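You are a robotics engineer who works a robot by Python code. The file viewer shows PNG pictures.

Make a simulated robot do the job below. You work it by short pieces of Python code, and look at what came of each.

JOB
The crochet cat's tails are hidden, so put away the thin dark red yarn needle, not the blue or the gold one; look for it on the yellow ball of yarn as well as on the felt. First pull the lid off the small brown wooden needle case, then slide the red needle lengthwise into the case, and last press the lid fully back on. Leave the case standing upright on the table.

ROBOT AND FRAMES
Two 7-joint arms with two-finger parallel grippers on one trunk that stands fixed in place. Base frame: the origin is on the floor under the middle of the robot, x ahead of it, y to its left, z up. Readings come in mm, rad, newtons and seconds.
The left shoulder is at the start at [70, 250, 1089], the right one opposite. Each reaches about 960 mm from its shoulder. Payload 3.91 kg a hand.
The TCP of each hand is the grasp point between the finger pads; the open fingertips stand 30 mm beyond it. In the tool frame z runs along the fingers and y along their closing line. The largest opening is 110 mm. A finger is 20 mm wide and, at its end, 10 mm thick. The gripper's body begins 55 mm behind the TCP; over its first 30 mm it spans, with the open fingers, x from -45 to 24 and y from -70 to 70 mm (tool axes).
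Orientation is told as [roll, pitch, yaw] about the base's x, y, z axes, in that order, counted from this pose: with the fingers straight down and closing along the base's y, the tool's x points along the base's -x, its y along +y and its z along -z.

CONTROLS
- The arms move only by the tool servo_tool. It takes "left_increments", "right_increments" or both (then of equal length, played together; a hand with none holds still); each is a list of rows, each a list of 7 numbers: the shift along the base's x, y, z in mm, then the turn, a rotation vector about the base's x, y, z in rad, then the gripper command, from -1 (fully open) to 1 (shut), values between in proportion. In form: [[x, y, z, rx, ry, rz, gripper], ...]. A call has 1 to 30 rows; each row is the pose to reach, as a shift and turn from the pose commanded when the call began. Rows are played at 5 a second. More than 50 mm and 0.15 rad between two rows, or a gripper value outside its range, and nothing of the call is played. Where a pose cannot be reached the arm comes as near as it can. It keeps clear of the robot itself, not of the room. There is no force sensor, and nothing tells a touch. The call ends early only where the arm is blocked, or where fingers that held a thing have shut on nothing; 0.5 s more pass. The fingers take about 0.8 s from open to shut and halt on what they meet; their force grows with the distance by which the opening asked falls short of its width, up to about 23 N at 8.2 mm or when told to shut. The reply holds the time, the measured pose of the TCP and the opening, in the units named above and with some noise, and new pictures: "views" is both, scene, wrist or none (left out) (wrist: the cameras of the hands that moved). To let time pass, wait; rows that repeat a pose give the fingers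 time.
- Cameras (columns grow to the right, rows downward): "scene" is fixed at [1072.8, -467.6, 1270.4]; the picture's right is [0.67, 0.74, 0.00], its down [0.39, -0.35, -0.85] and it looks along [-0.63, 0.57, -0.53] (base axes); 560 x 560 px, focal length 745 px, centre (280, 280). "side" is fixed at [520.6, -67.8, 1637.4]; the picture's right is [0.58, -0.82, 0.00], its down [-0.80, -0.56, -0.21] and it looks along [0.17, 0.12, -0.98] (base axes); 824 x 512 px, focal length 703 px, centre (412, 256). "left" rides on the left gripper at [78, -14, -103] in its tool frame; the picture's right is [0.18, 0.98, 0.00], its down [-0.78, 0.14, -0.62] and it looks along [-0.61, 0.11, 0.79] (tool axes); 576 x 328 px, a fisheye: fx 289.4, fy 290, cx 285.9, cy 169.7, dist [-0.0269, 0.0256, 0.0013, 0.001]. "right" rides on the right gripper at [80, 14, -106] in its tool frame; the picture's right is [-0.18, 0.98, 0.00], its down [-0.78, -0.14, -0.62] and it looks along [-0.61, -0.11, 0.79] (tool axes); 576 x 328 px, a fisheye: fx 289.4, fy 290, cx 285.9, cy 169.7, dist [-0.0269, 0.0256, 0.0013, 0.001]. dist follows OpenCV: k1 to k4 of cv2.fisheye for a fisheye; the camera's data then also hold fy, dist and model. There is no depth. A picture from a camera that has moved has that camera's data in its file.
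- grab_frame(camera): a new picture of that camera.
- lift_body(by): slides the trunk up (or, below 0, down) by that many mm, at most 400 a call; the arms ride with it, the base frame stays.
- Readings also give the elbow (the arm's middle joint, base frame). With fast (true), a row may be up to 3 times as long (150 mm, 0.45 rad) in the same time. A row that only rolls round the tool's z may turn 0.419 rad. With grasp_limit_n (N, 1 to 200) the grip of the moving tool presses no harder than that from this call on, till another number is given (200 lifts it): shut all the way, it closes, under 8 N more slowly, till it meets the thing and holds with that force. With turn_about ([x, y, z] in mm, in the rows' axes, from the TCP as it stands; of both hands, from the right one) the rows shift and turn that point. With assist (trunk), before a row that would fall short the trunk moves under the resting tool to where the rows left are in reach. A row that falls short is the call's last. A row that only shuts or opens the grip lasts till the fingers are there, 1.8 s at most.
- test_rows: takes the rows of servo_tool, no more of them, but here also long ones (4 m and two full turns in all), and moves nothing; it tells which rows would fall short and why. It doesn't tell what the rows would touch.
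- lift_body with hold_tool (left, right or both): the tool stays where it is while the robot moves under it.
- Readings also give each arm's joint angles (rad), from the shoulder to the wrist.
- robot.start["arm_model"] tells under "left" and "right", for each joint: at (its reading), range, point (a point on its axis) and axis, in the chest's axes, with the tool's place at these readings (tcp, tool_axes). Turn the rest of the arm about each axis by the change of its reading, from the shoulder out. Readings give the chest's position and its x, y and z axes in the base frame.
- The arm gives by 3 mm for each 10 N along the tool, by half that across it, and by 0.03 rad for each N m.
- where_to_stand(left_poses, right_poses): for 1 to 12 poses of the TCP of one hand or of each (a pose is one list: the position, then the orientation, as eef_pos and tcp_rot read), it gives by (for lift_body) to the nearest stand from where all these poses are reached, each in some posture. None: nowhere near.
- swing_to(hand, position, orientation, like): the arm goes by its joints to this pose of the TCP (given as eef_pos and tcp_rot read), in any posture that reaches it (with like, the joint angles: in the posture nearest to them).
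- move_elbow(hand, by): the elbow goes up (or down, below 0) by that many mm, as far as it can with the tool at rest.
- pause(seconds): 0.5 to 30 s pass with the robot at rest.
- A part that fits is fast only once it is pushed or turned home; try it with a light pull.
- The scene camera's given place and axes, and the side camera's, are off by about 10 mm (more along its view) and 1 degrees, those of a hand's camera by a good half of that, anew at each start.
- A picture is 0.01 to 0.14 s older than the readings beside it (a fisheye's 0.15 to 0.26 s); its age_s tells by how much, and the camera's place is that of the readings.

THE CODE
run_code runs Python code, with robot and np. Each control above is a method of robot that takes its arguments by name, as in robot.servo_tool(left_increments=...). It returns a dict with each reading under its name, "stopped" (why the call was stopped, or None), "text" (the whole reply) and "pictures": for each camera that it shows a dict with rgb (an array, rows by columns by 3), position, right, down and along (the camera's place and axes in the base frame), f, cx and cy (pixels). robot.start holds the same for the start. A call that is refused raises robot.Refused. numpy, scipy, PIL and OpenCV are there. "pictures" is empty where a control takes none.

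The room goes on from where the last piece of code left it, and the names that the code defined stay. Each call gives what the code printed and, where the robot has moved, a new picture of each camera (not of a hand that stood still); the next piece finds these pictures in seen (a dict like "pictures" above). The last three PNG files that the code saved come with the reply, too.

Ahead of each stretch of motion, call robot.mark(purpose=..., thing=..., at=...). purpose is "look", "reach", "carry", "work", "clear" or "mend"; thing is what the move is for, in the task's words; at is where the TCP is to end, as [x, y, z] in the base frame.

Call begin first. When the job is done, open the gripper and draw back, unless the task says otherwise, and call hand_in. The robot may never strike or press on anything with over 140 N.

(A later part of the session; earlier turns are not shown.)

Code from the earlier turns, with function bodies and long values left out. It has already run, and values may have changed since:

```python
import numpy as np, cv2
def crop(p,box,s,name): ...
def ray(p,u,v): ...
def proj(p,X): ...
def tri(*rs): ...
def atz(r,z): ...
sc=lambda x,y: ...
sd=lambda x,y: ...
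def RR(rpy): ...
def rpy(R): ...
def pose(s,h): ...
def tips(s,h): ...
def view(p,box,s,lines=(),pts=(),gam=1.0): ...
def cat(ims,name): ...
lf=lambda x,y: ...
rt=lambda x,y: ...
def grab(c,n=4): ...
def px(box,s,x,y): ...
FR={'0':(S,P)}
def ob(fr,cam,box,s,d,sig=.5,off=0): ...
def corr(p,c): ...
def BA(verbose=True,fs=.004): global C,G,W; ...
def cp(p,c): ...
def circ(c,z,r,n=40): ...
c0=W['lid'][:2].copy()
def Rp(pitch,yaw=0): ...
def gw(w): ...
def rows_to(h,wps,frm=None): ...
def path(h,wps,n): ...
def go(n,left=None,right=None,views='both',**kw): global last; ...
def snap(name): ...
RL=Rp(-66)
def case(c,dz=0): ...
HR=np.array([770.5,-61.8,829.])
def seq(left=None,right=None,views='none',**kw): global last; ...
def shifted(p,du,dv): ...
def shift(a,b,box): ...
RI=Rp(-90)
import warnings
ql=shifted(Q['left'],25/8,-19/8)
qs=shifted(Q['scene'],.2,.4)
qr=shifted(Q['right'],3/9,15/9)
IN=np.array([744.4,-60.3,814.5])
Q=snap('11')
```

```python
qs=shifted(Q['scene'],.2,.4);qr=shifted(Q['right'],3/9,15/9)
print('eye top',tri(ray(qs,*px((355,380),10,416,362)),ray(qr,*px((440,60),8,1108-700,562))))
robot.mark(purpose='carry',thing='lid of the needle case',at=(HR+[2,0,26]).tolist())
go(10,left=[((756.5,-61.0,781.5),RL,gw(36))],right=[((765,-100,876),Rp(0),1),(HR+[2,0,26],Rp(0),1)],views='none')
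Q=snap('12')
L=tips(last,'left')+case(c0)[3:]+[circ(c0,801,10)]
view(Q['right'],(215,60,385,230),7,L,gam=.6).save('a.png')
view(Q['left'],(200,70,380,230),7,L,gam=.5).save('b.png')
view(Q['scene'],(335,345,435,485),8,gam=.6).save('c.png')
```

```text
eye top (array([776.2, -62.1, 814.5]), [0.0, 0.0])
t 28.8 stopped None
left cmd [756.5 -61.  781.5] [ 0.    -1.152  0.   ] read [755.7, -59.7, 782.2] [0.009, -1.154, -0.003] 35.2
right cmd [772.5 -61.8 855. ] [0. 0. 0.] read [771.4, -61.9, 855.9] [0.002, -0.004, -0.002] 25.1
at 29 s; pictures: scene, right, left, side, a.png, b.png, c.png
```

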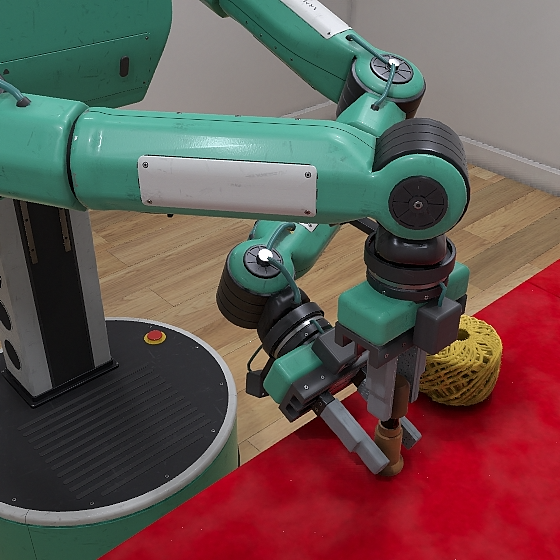

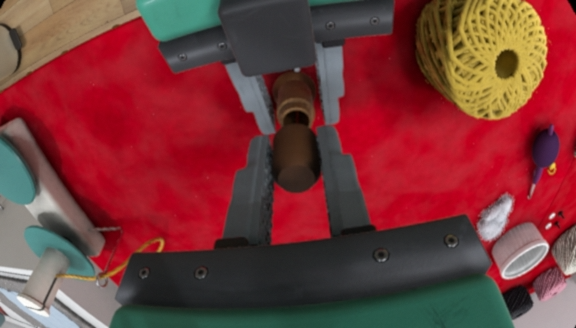

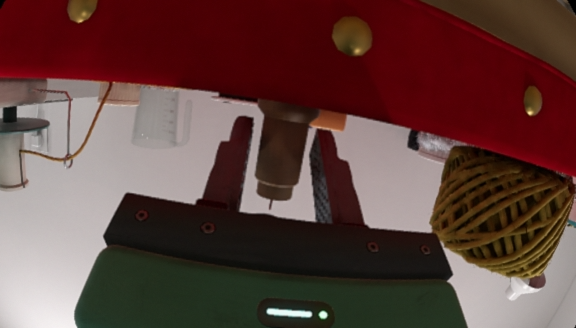

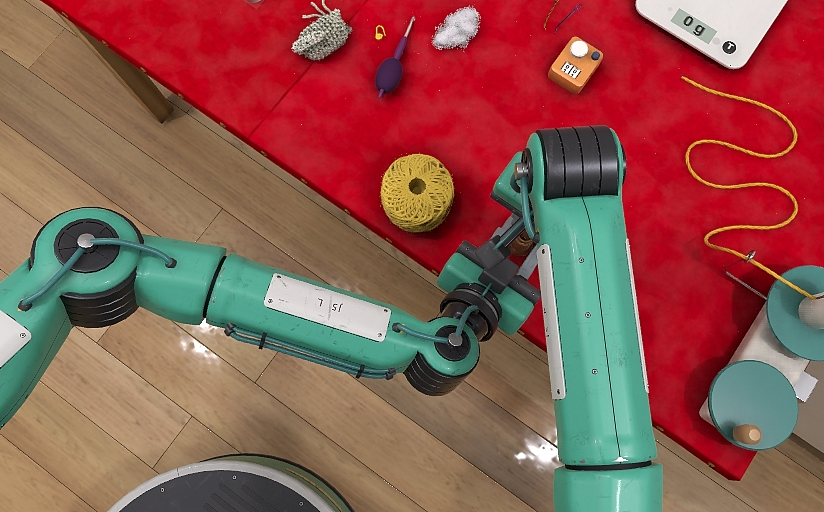

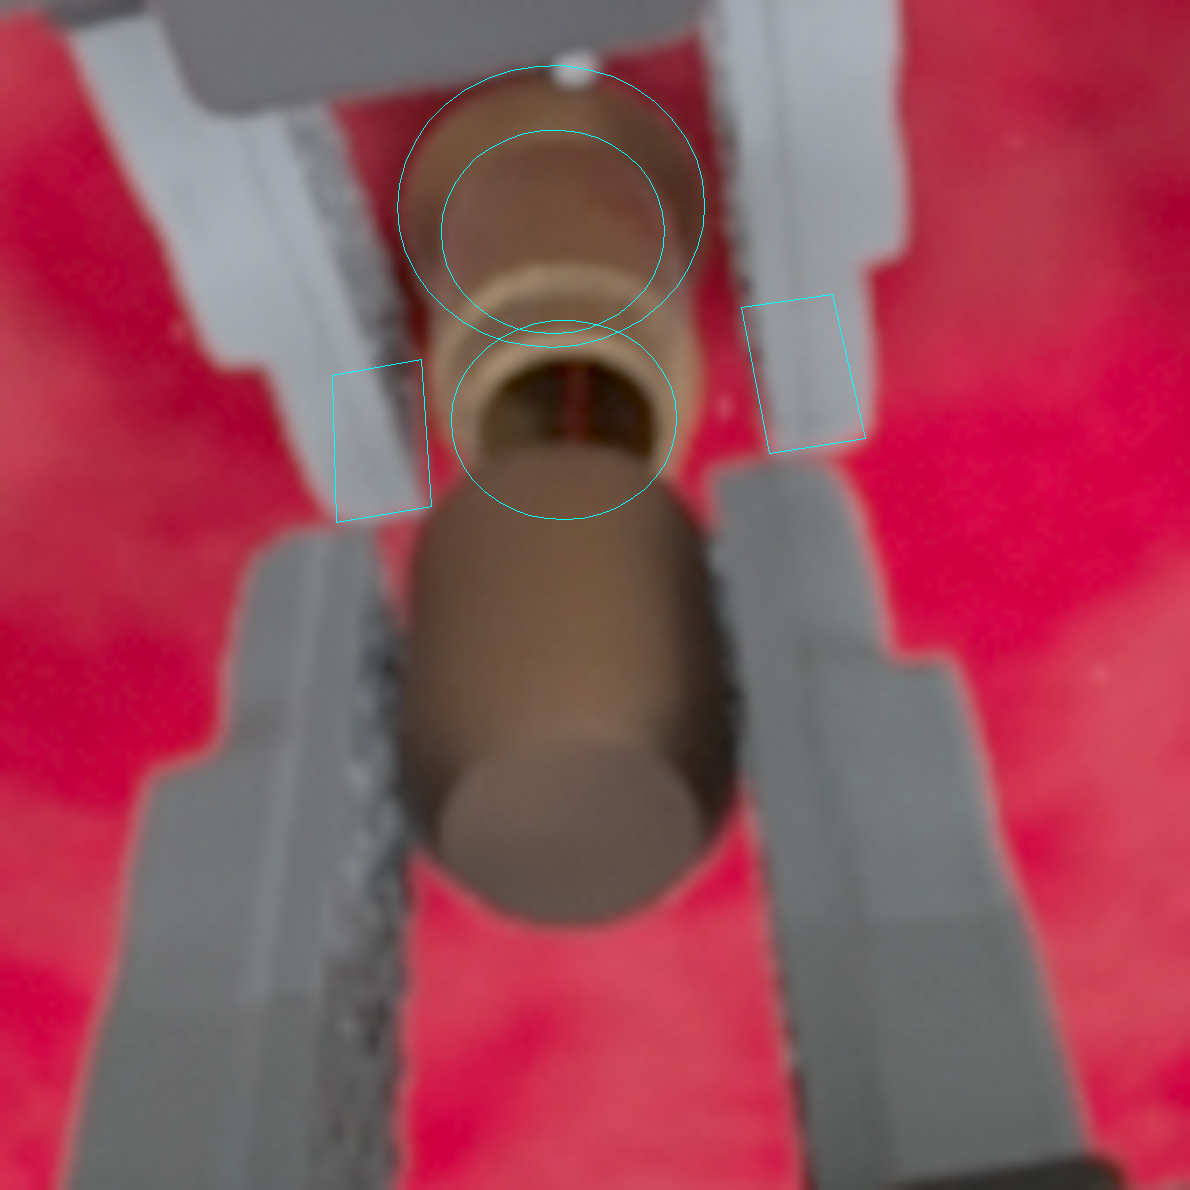

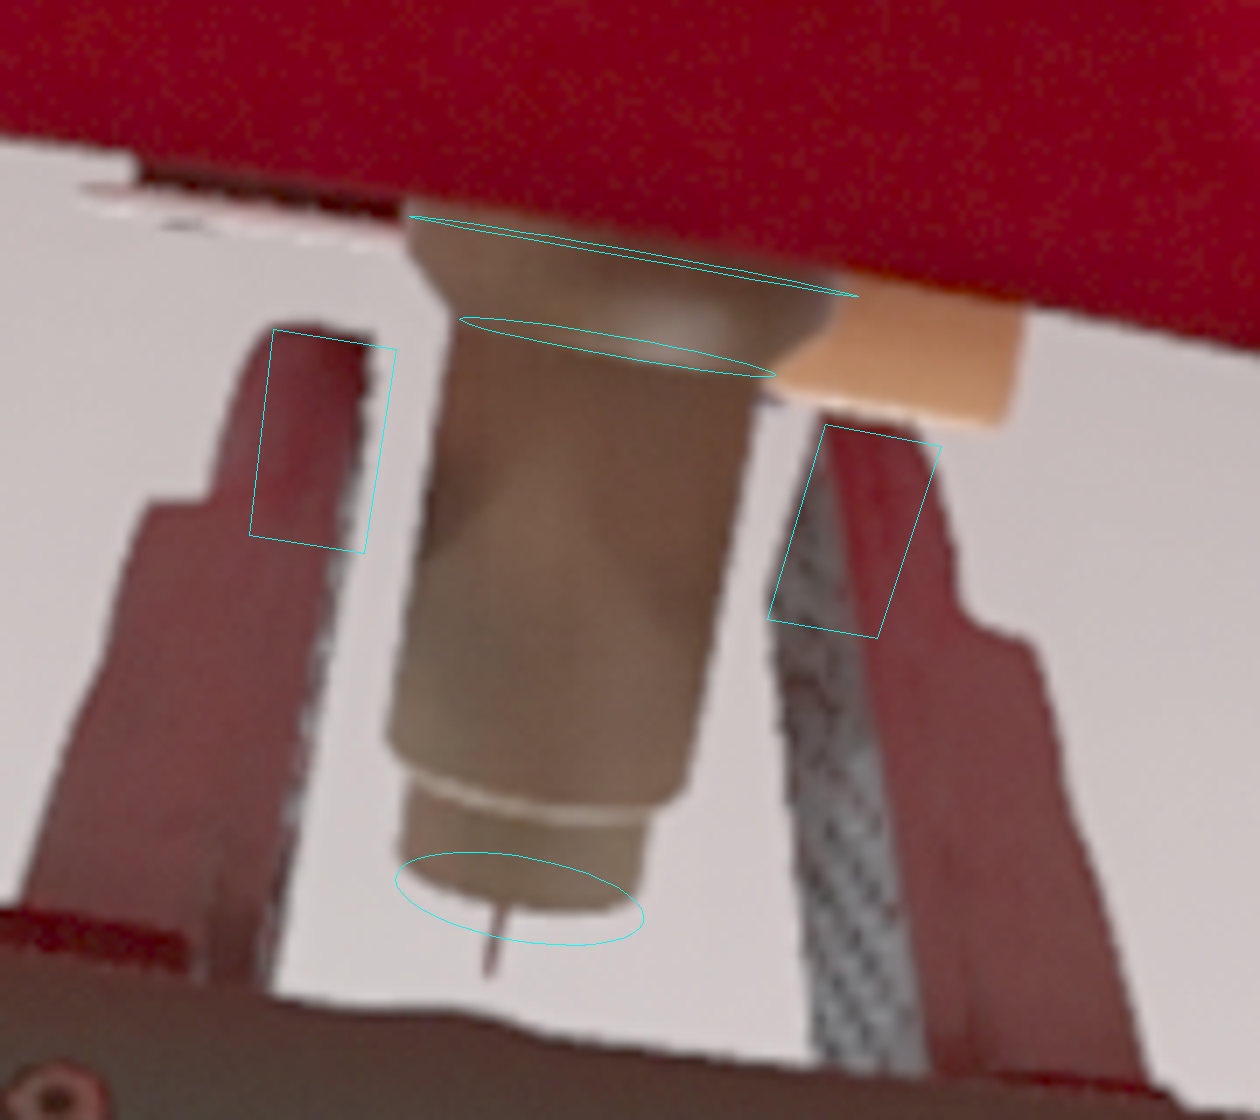

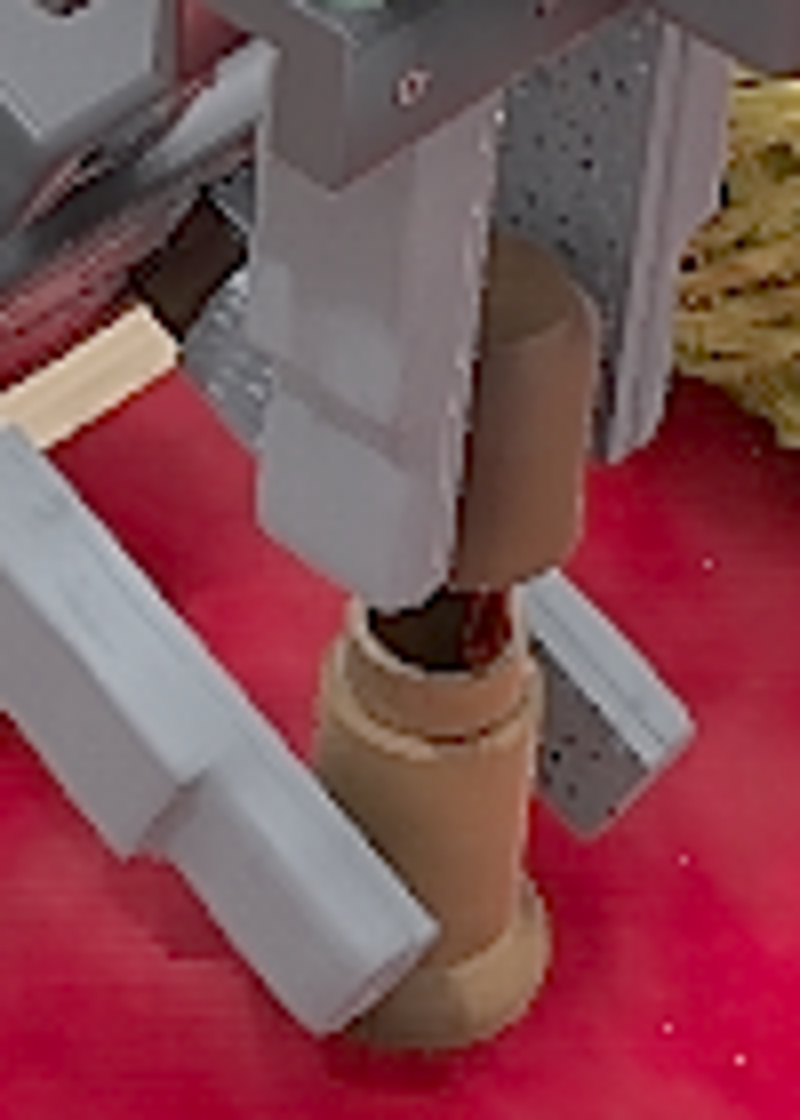

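```python
HL2=np.array([756.5,-61.3,781.5])
robot.mark(purpose='carry',thing='lid of the needle case',at=(HR+[0,0,10]).tolist())
seq(left=[(HL2,RL,gw(w)) for w in(30,24,12,0,0,0)],right=[(HR+d,Rp(0),1) for d in([2,0,24],[2,0,21],[2,0,17],[1.4,0,14],[.5,0,11.5],[0,0,10])])
Q=snap('13')
view(Q['right'],(235,70,365,200),8,gam=.6).save('a.png')
view(Q['left'],(230,150,330,230),12,gam=.5).save('b.png')
view(Q['scene'],(355,380,425,460),13,gam=.6).save('c.png')
```

```text
t 30.2 stopped None
left cmd [756.5 -61.3 781.5] [ 0.    -1.152  0.   ] read [755.5, -60.2, 782.1] [0.009, -1.152, -0.003] 24.7
right cmd [770.5 -61.8 839. ] [0. 0. 0.] read [767.8, -61.6, 839.6] [0.002, -0.004, -0.002] 25.1
at 30 s; pictures: scene, right, left, side, a.png, b.png, c.png
```

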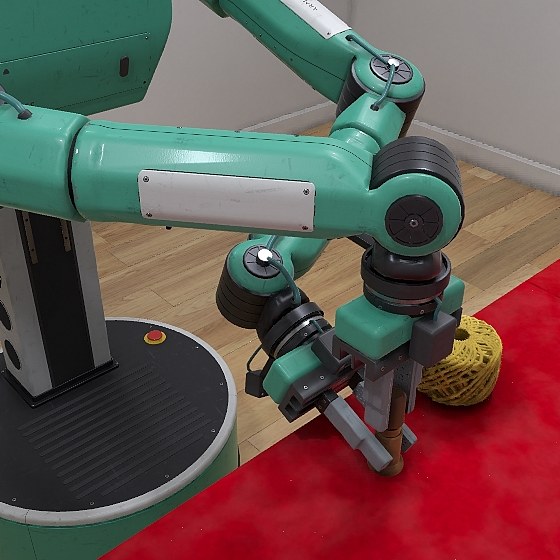

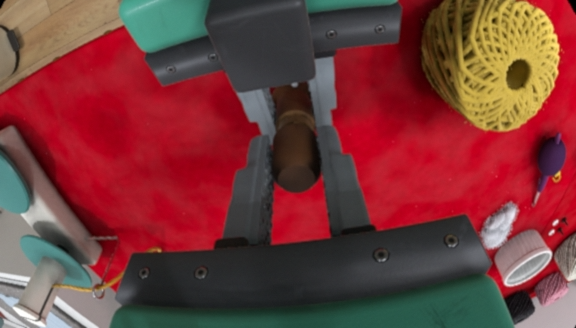

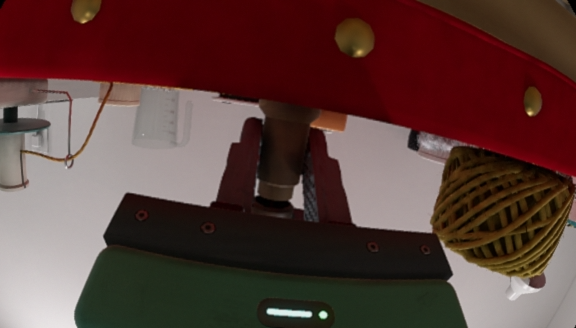

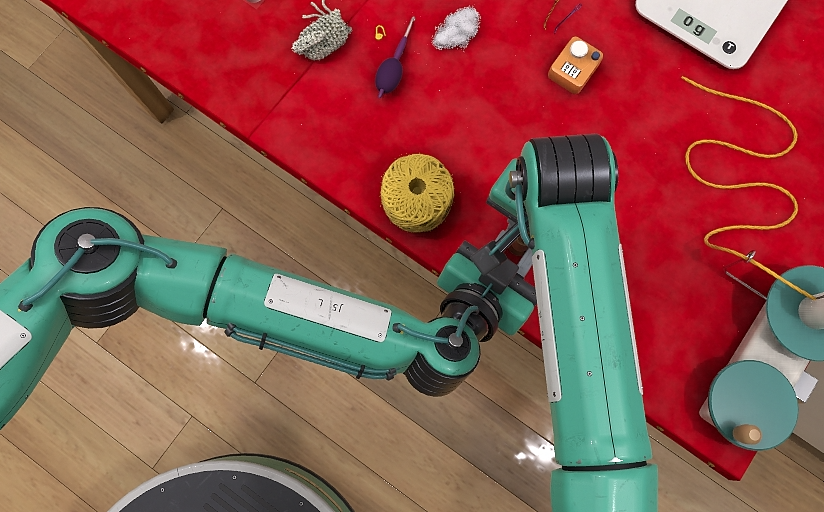

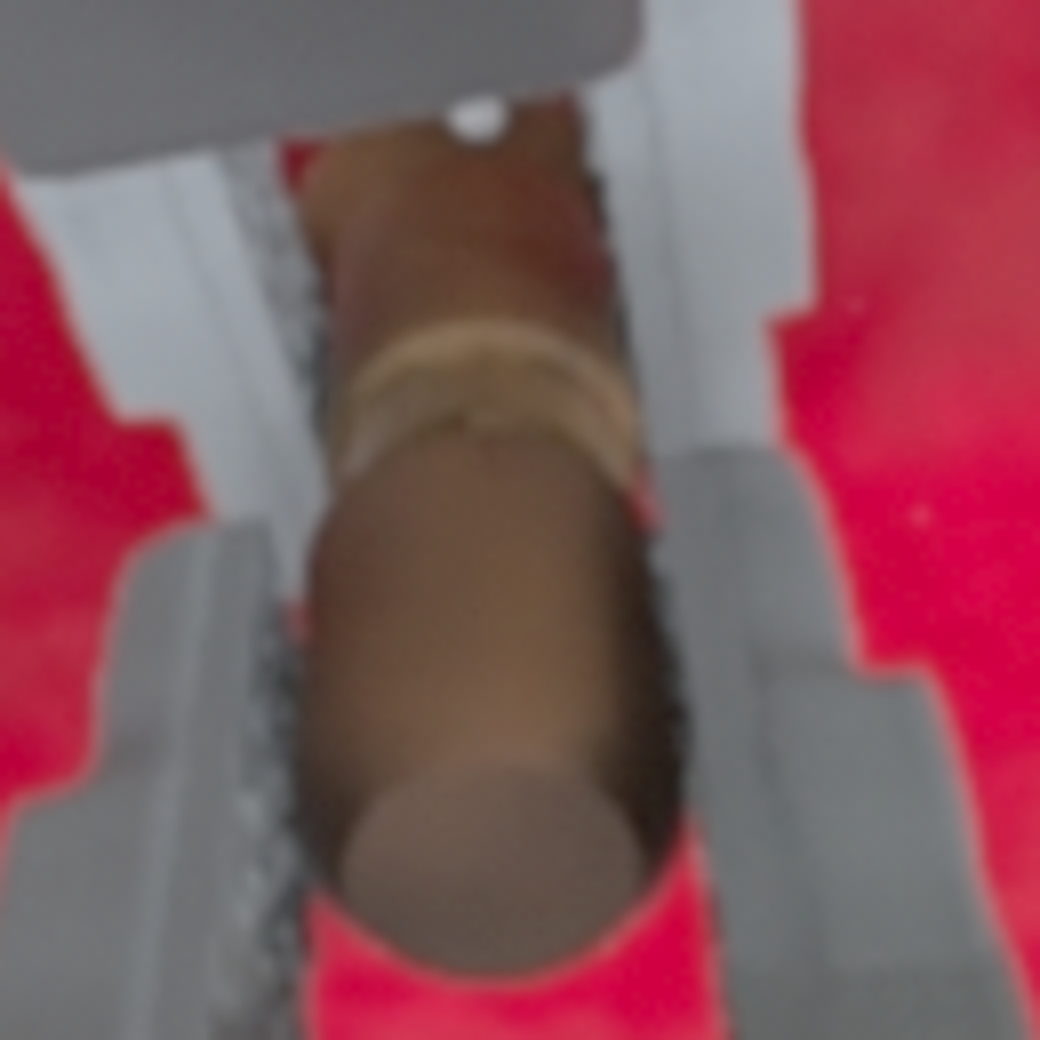

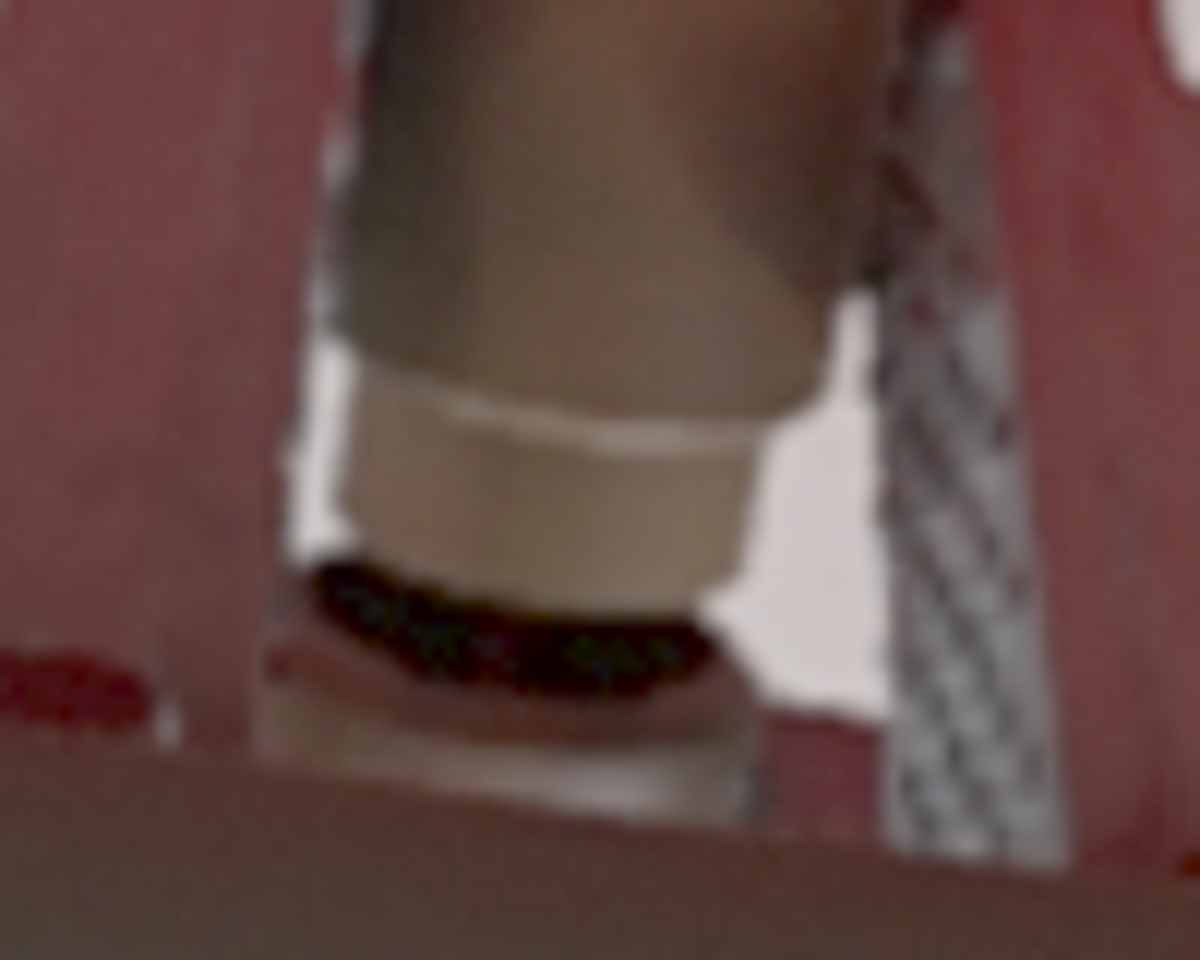

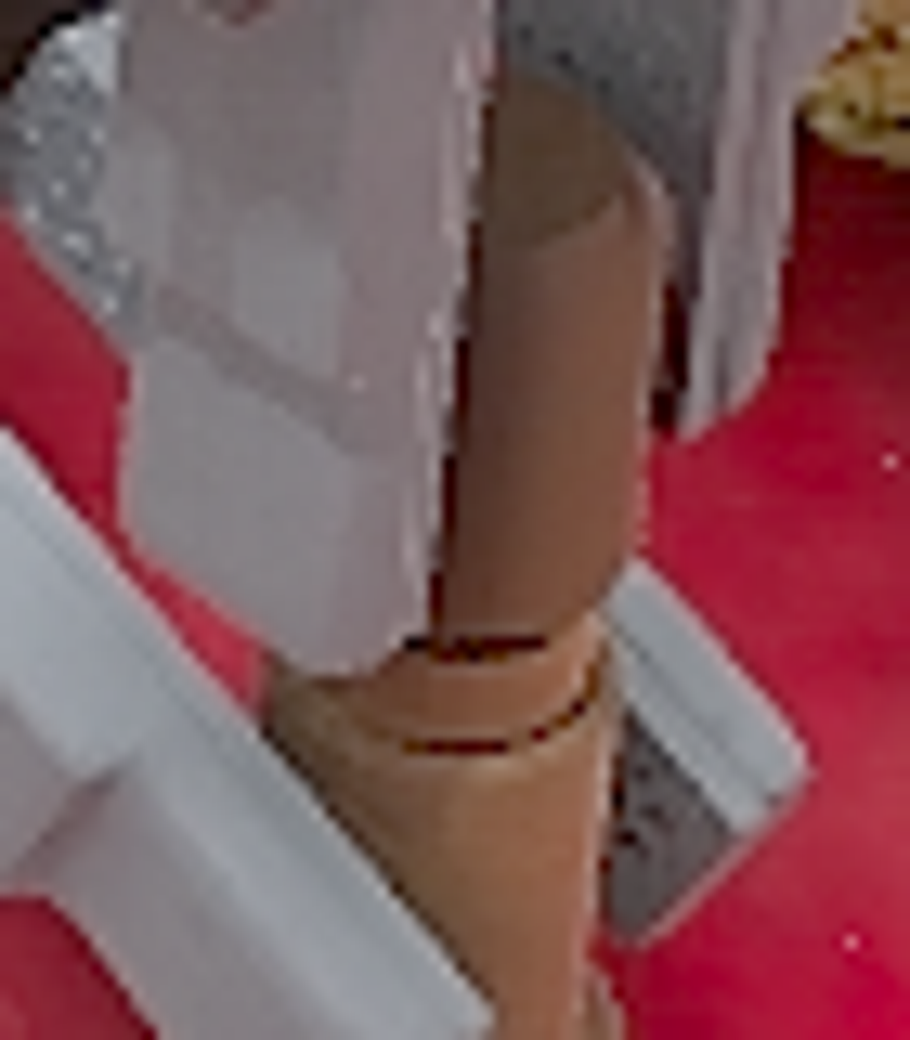

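```python
def shift2(a,b,box,init):
    x0,y0,x1,y1=box
    A=cv2.cvtColor(a['rgb'],cv2.COLOR_RGB2GRAY).astype(np.float32);B=cv2.cvtColor(b['rgb'],cv2.COLOR_RGB2GRAY).astype(np.float32)
    M=np.array([[1,0,x0+init[0]],[0,1,y0+init[1]]],np.float32)
    cc,M=cv2.findTransformECC(A[y0:y1,x0:x1],B,M,cv2.MOTION_TRANSLATION,(3,100,1e-5),None,3)
    return (M[:,2]-[x0,y0]).round(2),round(cc,2)
qs=Q['scene']
for f,bx,init,z in(('3',(366,392,412,425),(0,-8),820),('4',(368,350,412,385),(-3,31),868)):
    print(f,shift2(FR[f][1]['scene'],FR['13'][1]['scene'],bx,init),'expected',(proj(qs,[770,-61,830])-proj(qs,[770,-61,z])).round(2))
print('per mm',[(proj(qs,np.array([770,-61,830])+d)-proj(qs,[770,-61,830])).round(2) for d in np.eye(3)])
print('case',shift2(FR['4'][1]['scene'],FR['13'][1]['scene'],(392,440,402,478),(0,0)))
# overlays: body and a concentric lid
def rings(c,zl): return [circ(c,790.5,12.2),circ(c,801,9.8)],[circ(c,zl,12.5),circ(c,zl,10.1),circ(c,zl+33,9)]
B_,L_=rings(c0,804.3)
view(shifted(Q['right'],0,0),(255,90,345,200),10,B_+L_,gam=.6).save('a.png')
view(shifted(Q['left'],0.6,-3.6),(240,160,320,225),14,B_+L_,gam=.5).save('b.png')
view(shifted(Q['scene'],.3,.4),(365,380,415,450),15,B_+L_,gam=.6).save('c.png')
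```

```text
3 (array([ 0.03, -8.7 ]), 0.99) expected [ 0.9  -8.45]
4 (array([-3.62, 33.05]), 0.97) expected [-3.56 33.41]
per mm [array([0.86, 0.57]), array([ 0.75, -0.51]), array([ 0.09, -0.85])]
case (array([-0.13,  0.7 ]), 0.96)
at 30 s; pictures: a.png, b.png, c.png
```

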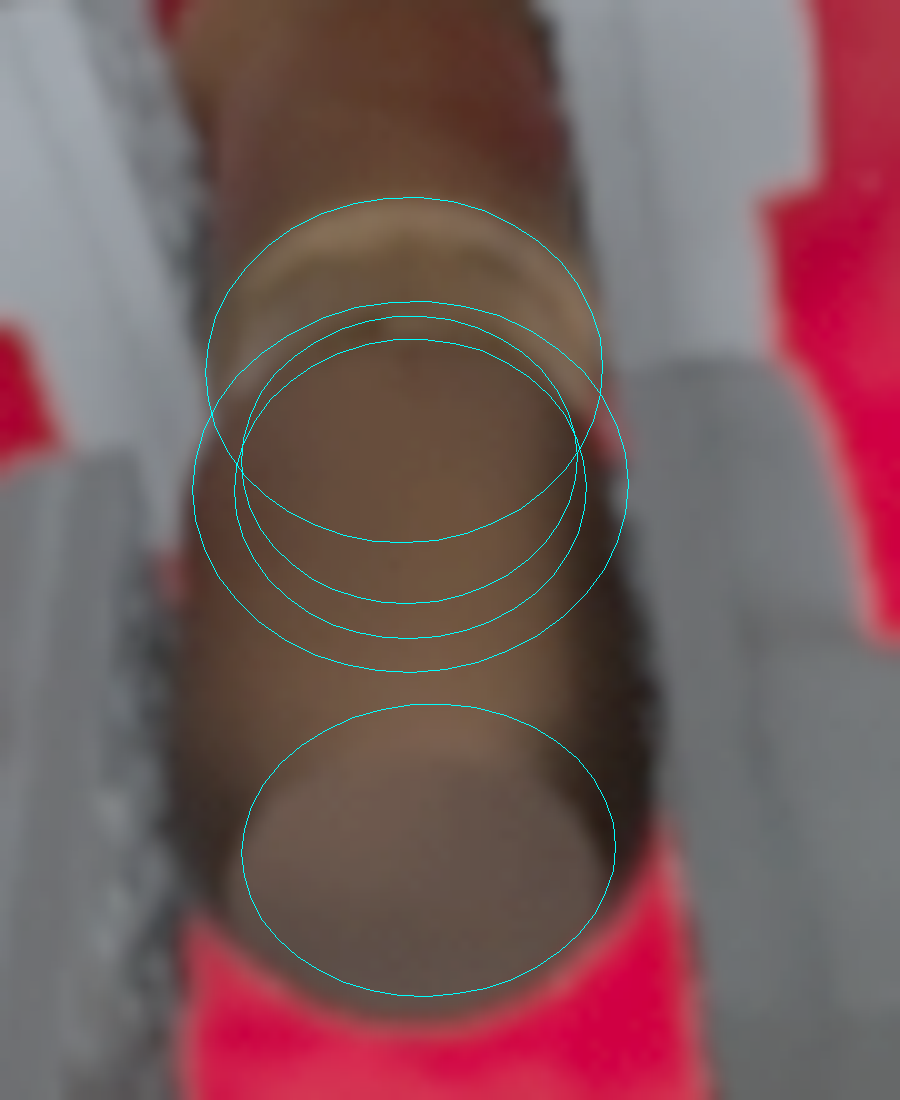

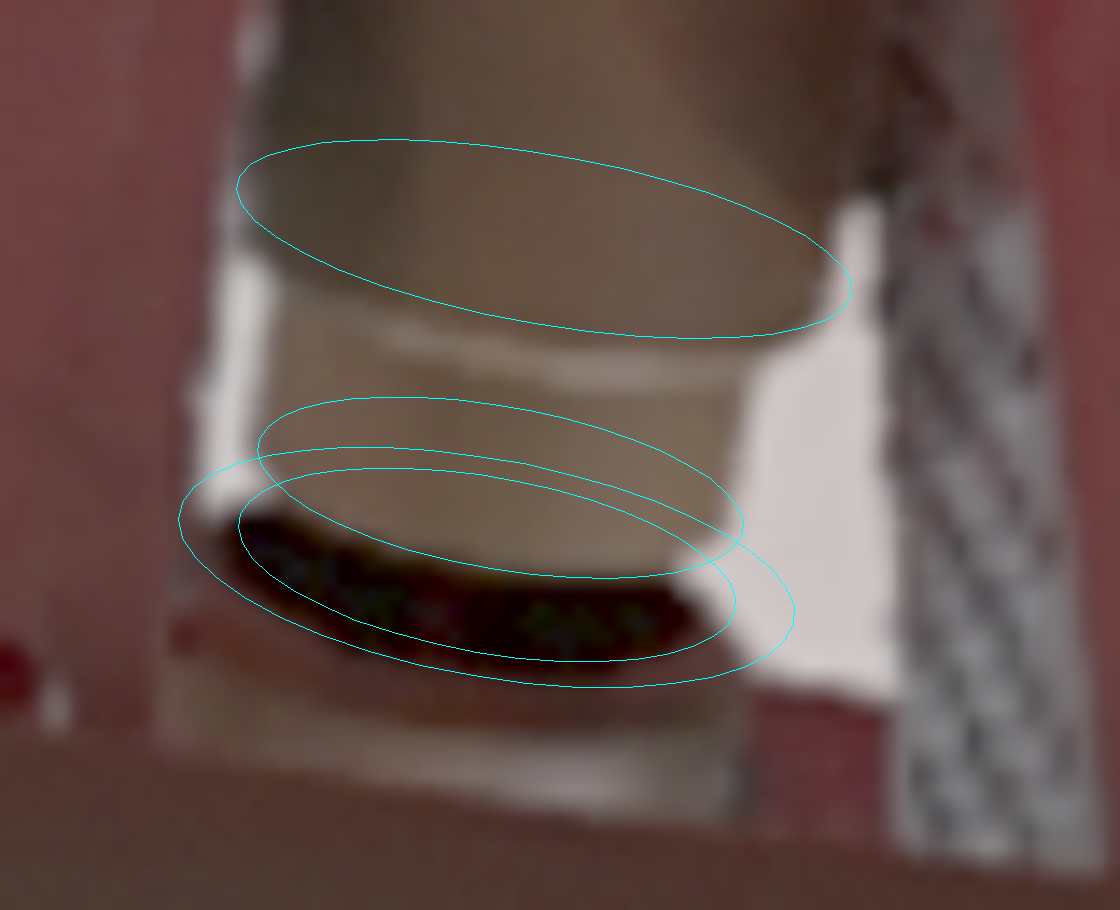

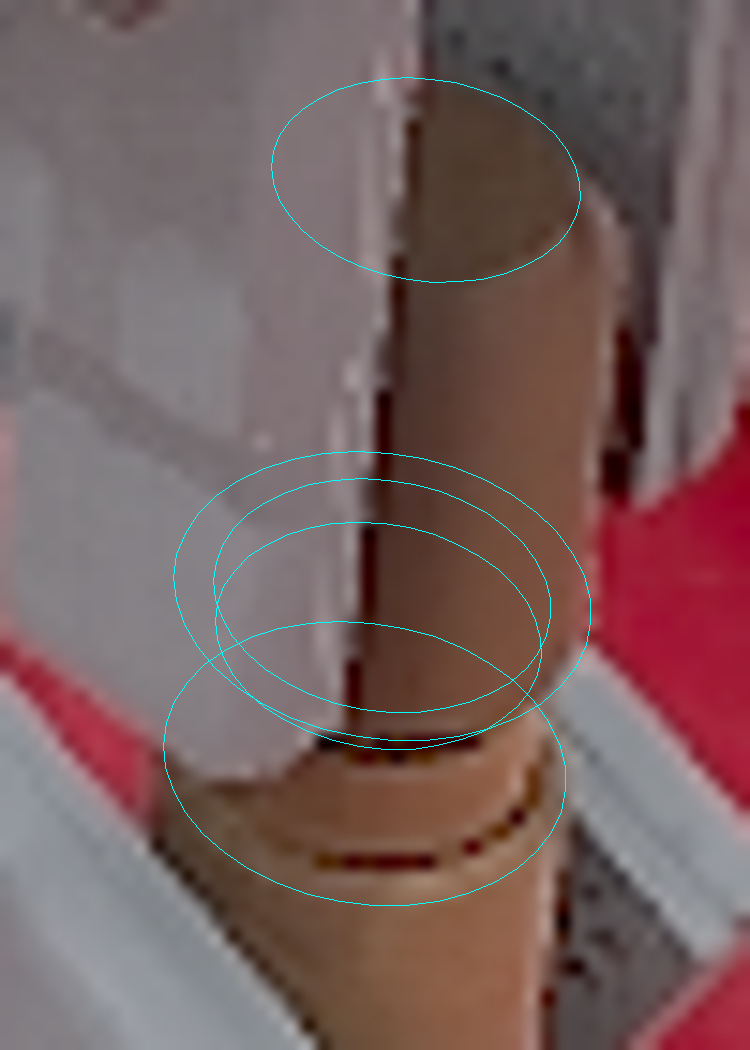

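```python
HR2=HR+[-.4,.7,0]
robot.mark(purpose='work',thing='lid of the needle case (press home)',at=(HR2+[0,0,-7]).tolist())
seq(right=[(HR2+[0,0,z],Rp(0),1) for z in(8.5,6.5,4,1,-2,-4.5,-6.5,-7)])
Q=snap('14')
cat([view(FR['2'][1]['right'],(255,90,345,200),8,gam=.6),view(Q['right'],(255,90,345,200),8,gam=.6)],'a.png')
cat([view(FR['2'][1]['left'],(240,150,320,225),10,gam=.5),view(Q['left'],(240,150,320,225),10,gam=.5)],'b.png')
cat([view(FR['2'][1]['scene'],(360,380,420,480),10,gam=.6),view(Q['scene'],(360,380,420,480),10,gam=.6)],'c.png')
```

```text
t 32.0 stopped None
left cmd [756.5 -61.3 781.5] [ 0.    -1.152  0.   ] read [755.6, -60.1, 782.0] [0.009, -1.152, -0.003] 24.7
right cmd [770.1 -61.1 822. ] [0. 0. 0.] read [768.9, -59.0, 828.9] [0.002, -0.005, -0.002] 25.1
at 32 s; pictures: scene, right, side, a.png, b.png, c.png
```

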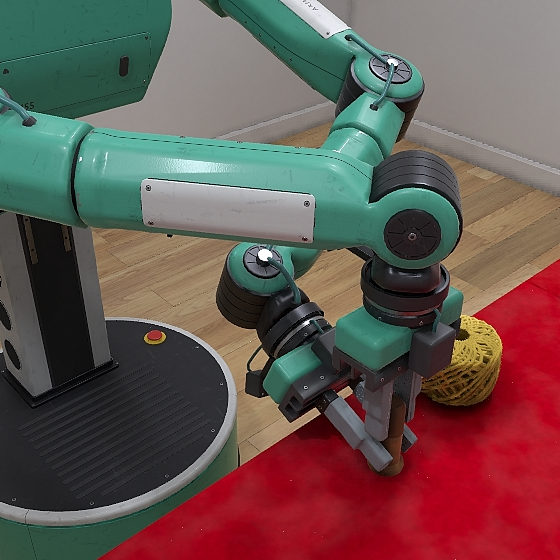

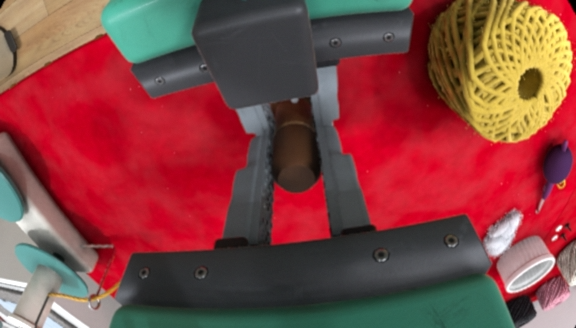

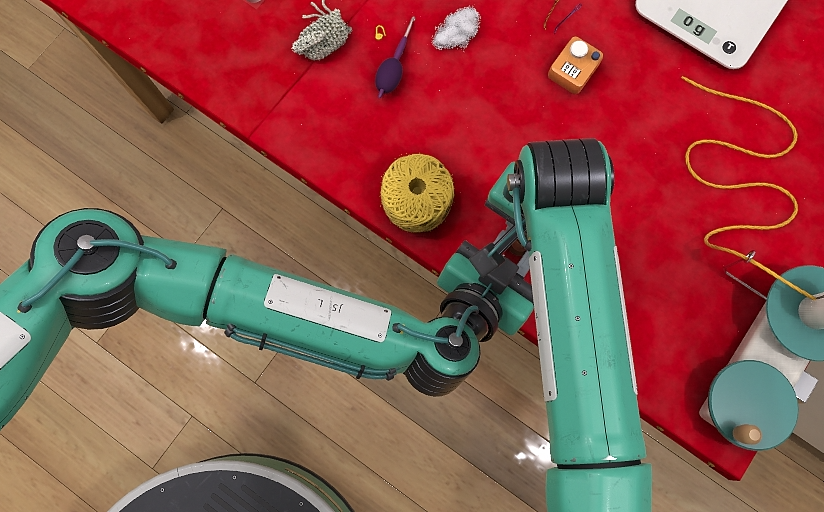

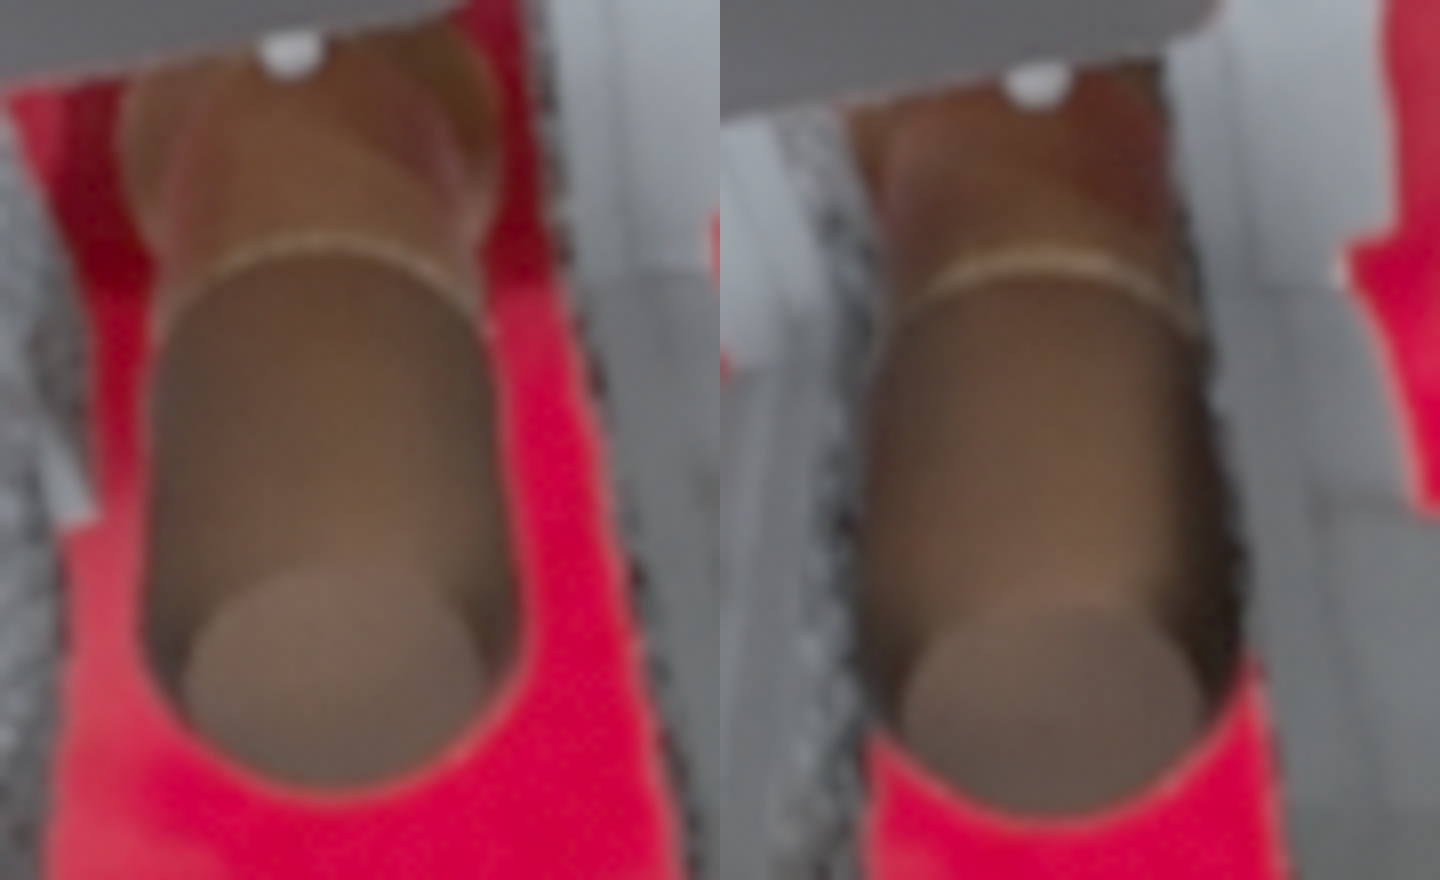

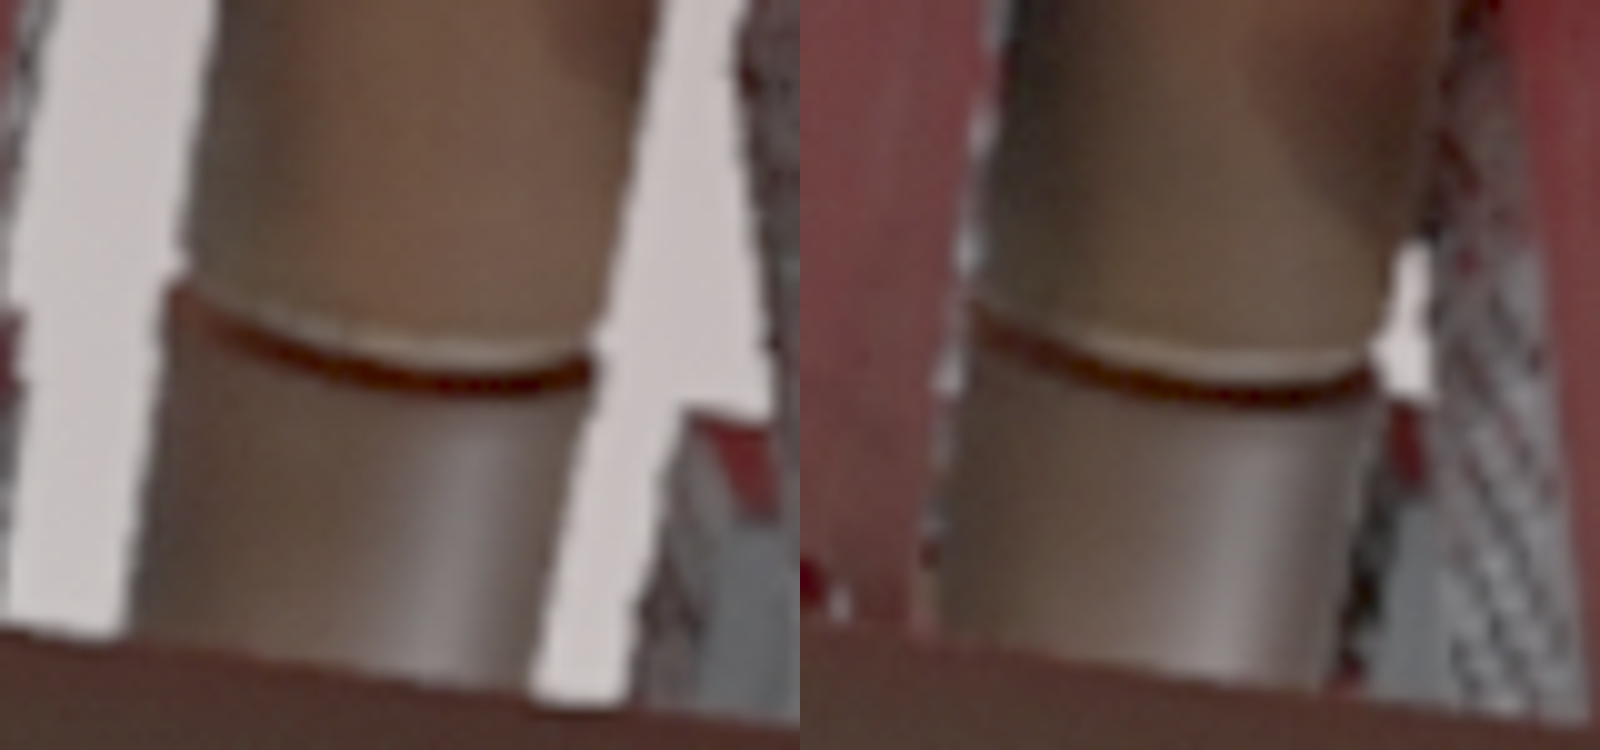

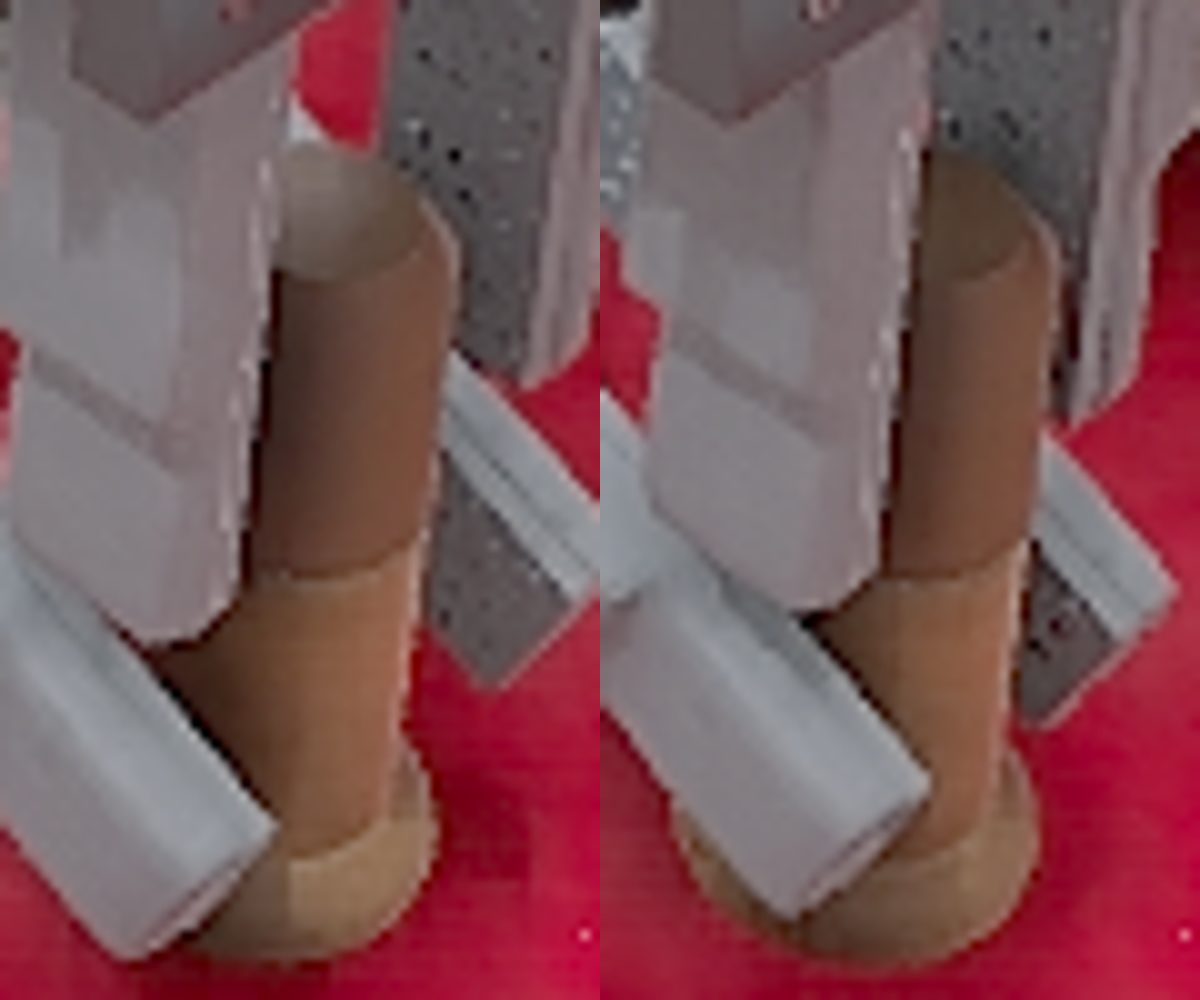

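```python
robot.mark(purpose='clear',thing='needle case',at=[690,-60.7,812])
seq(left=[(HL2,RL,gw(45)),((751,-61.2,784),RL,gw(55)),((735,-61,791),RL,gw(62)),((712,-60.8,802),RL,gw(68)),((696,-60.7,809),RL,gw(72)),((690,-60.7,812),RL,gw(72))])
Q=snap('15')
robot.mark(purpose='work',thing='lid of the needle case (light pull to check it)',at=(HR2+[0,0,3]).tolist())
seq(right=[(HR2+[0,0,z],Rp(0),1) for z in(-4,-1,1.5,3)])
Q=snap('16')
cat([view(FR['15'][1]['left'],(245,45,335,185),7,gam=.5),view(Q['left'],(245,45,335,185),7,gam=.5)],'b.png')
cat([view(FR['15'][1]['scene'],(360,380,420,485),10,gam=.6),view(Q['scene'],(360,380,420,485),10,gam=.6)],'c.png')
```

```text
t 34.4 stopped None
left cmd [690.  -60.7 812. ] [ 0.    -1.152  0.   ] read [689.2, -59.4, 814.4] [0.009, -1.149, -0.007] 72.2
right cmd [770.1 -61.1 822. ] [0. 0. 0.] read [769.1, -58.8, 828.8] [0.003, -0.005, -0.002] 25.1
t 35.5 stopped None
left cmd [690.  -60.7 812. ] [ 0.    -1.152  0.   ] read [689.6, -59.5, 814.3] [0.009, -1.149, -0.007] 72.2
right cmd [770.1 -61.1 832. ] [0. 0. 0.] read [770.0, -59.5, 833.9] [0.003, -0.002, -0.002] 25.1
at 36 s; pictures: scene, right, left, side, b.png, c.png
```

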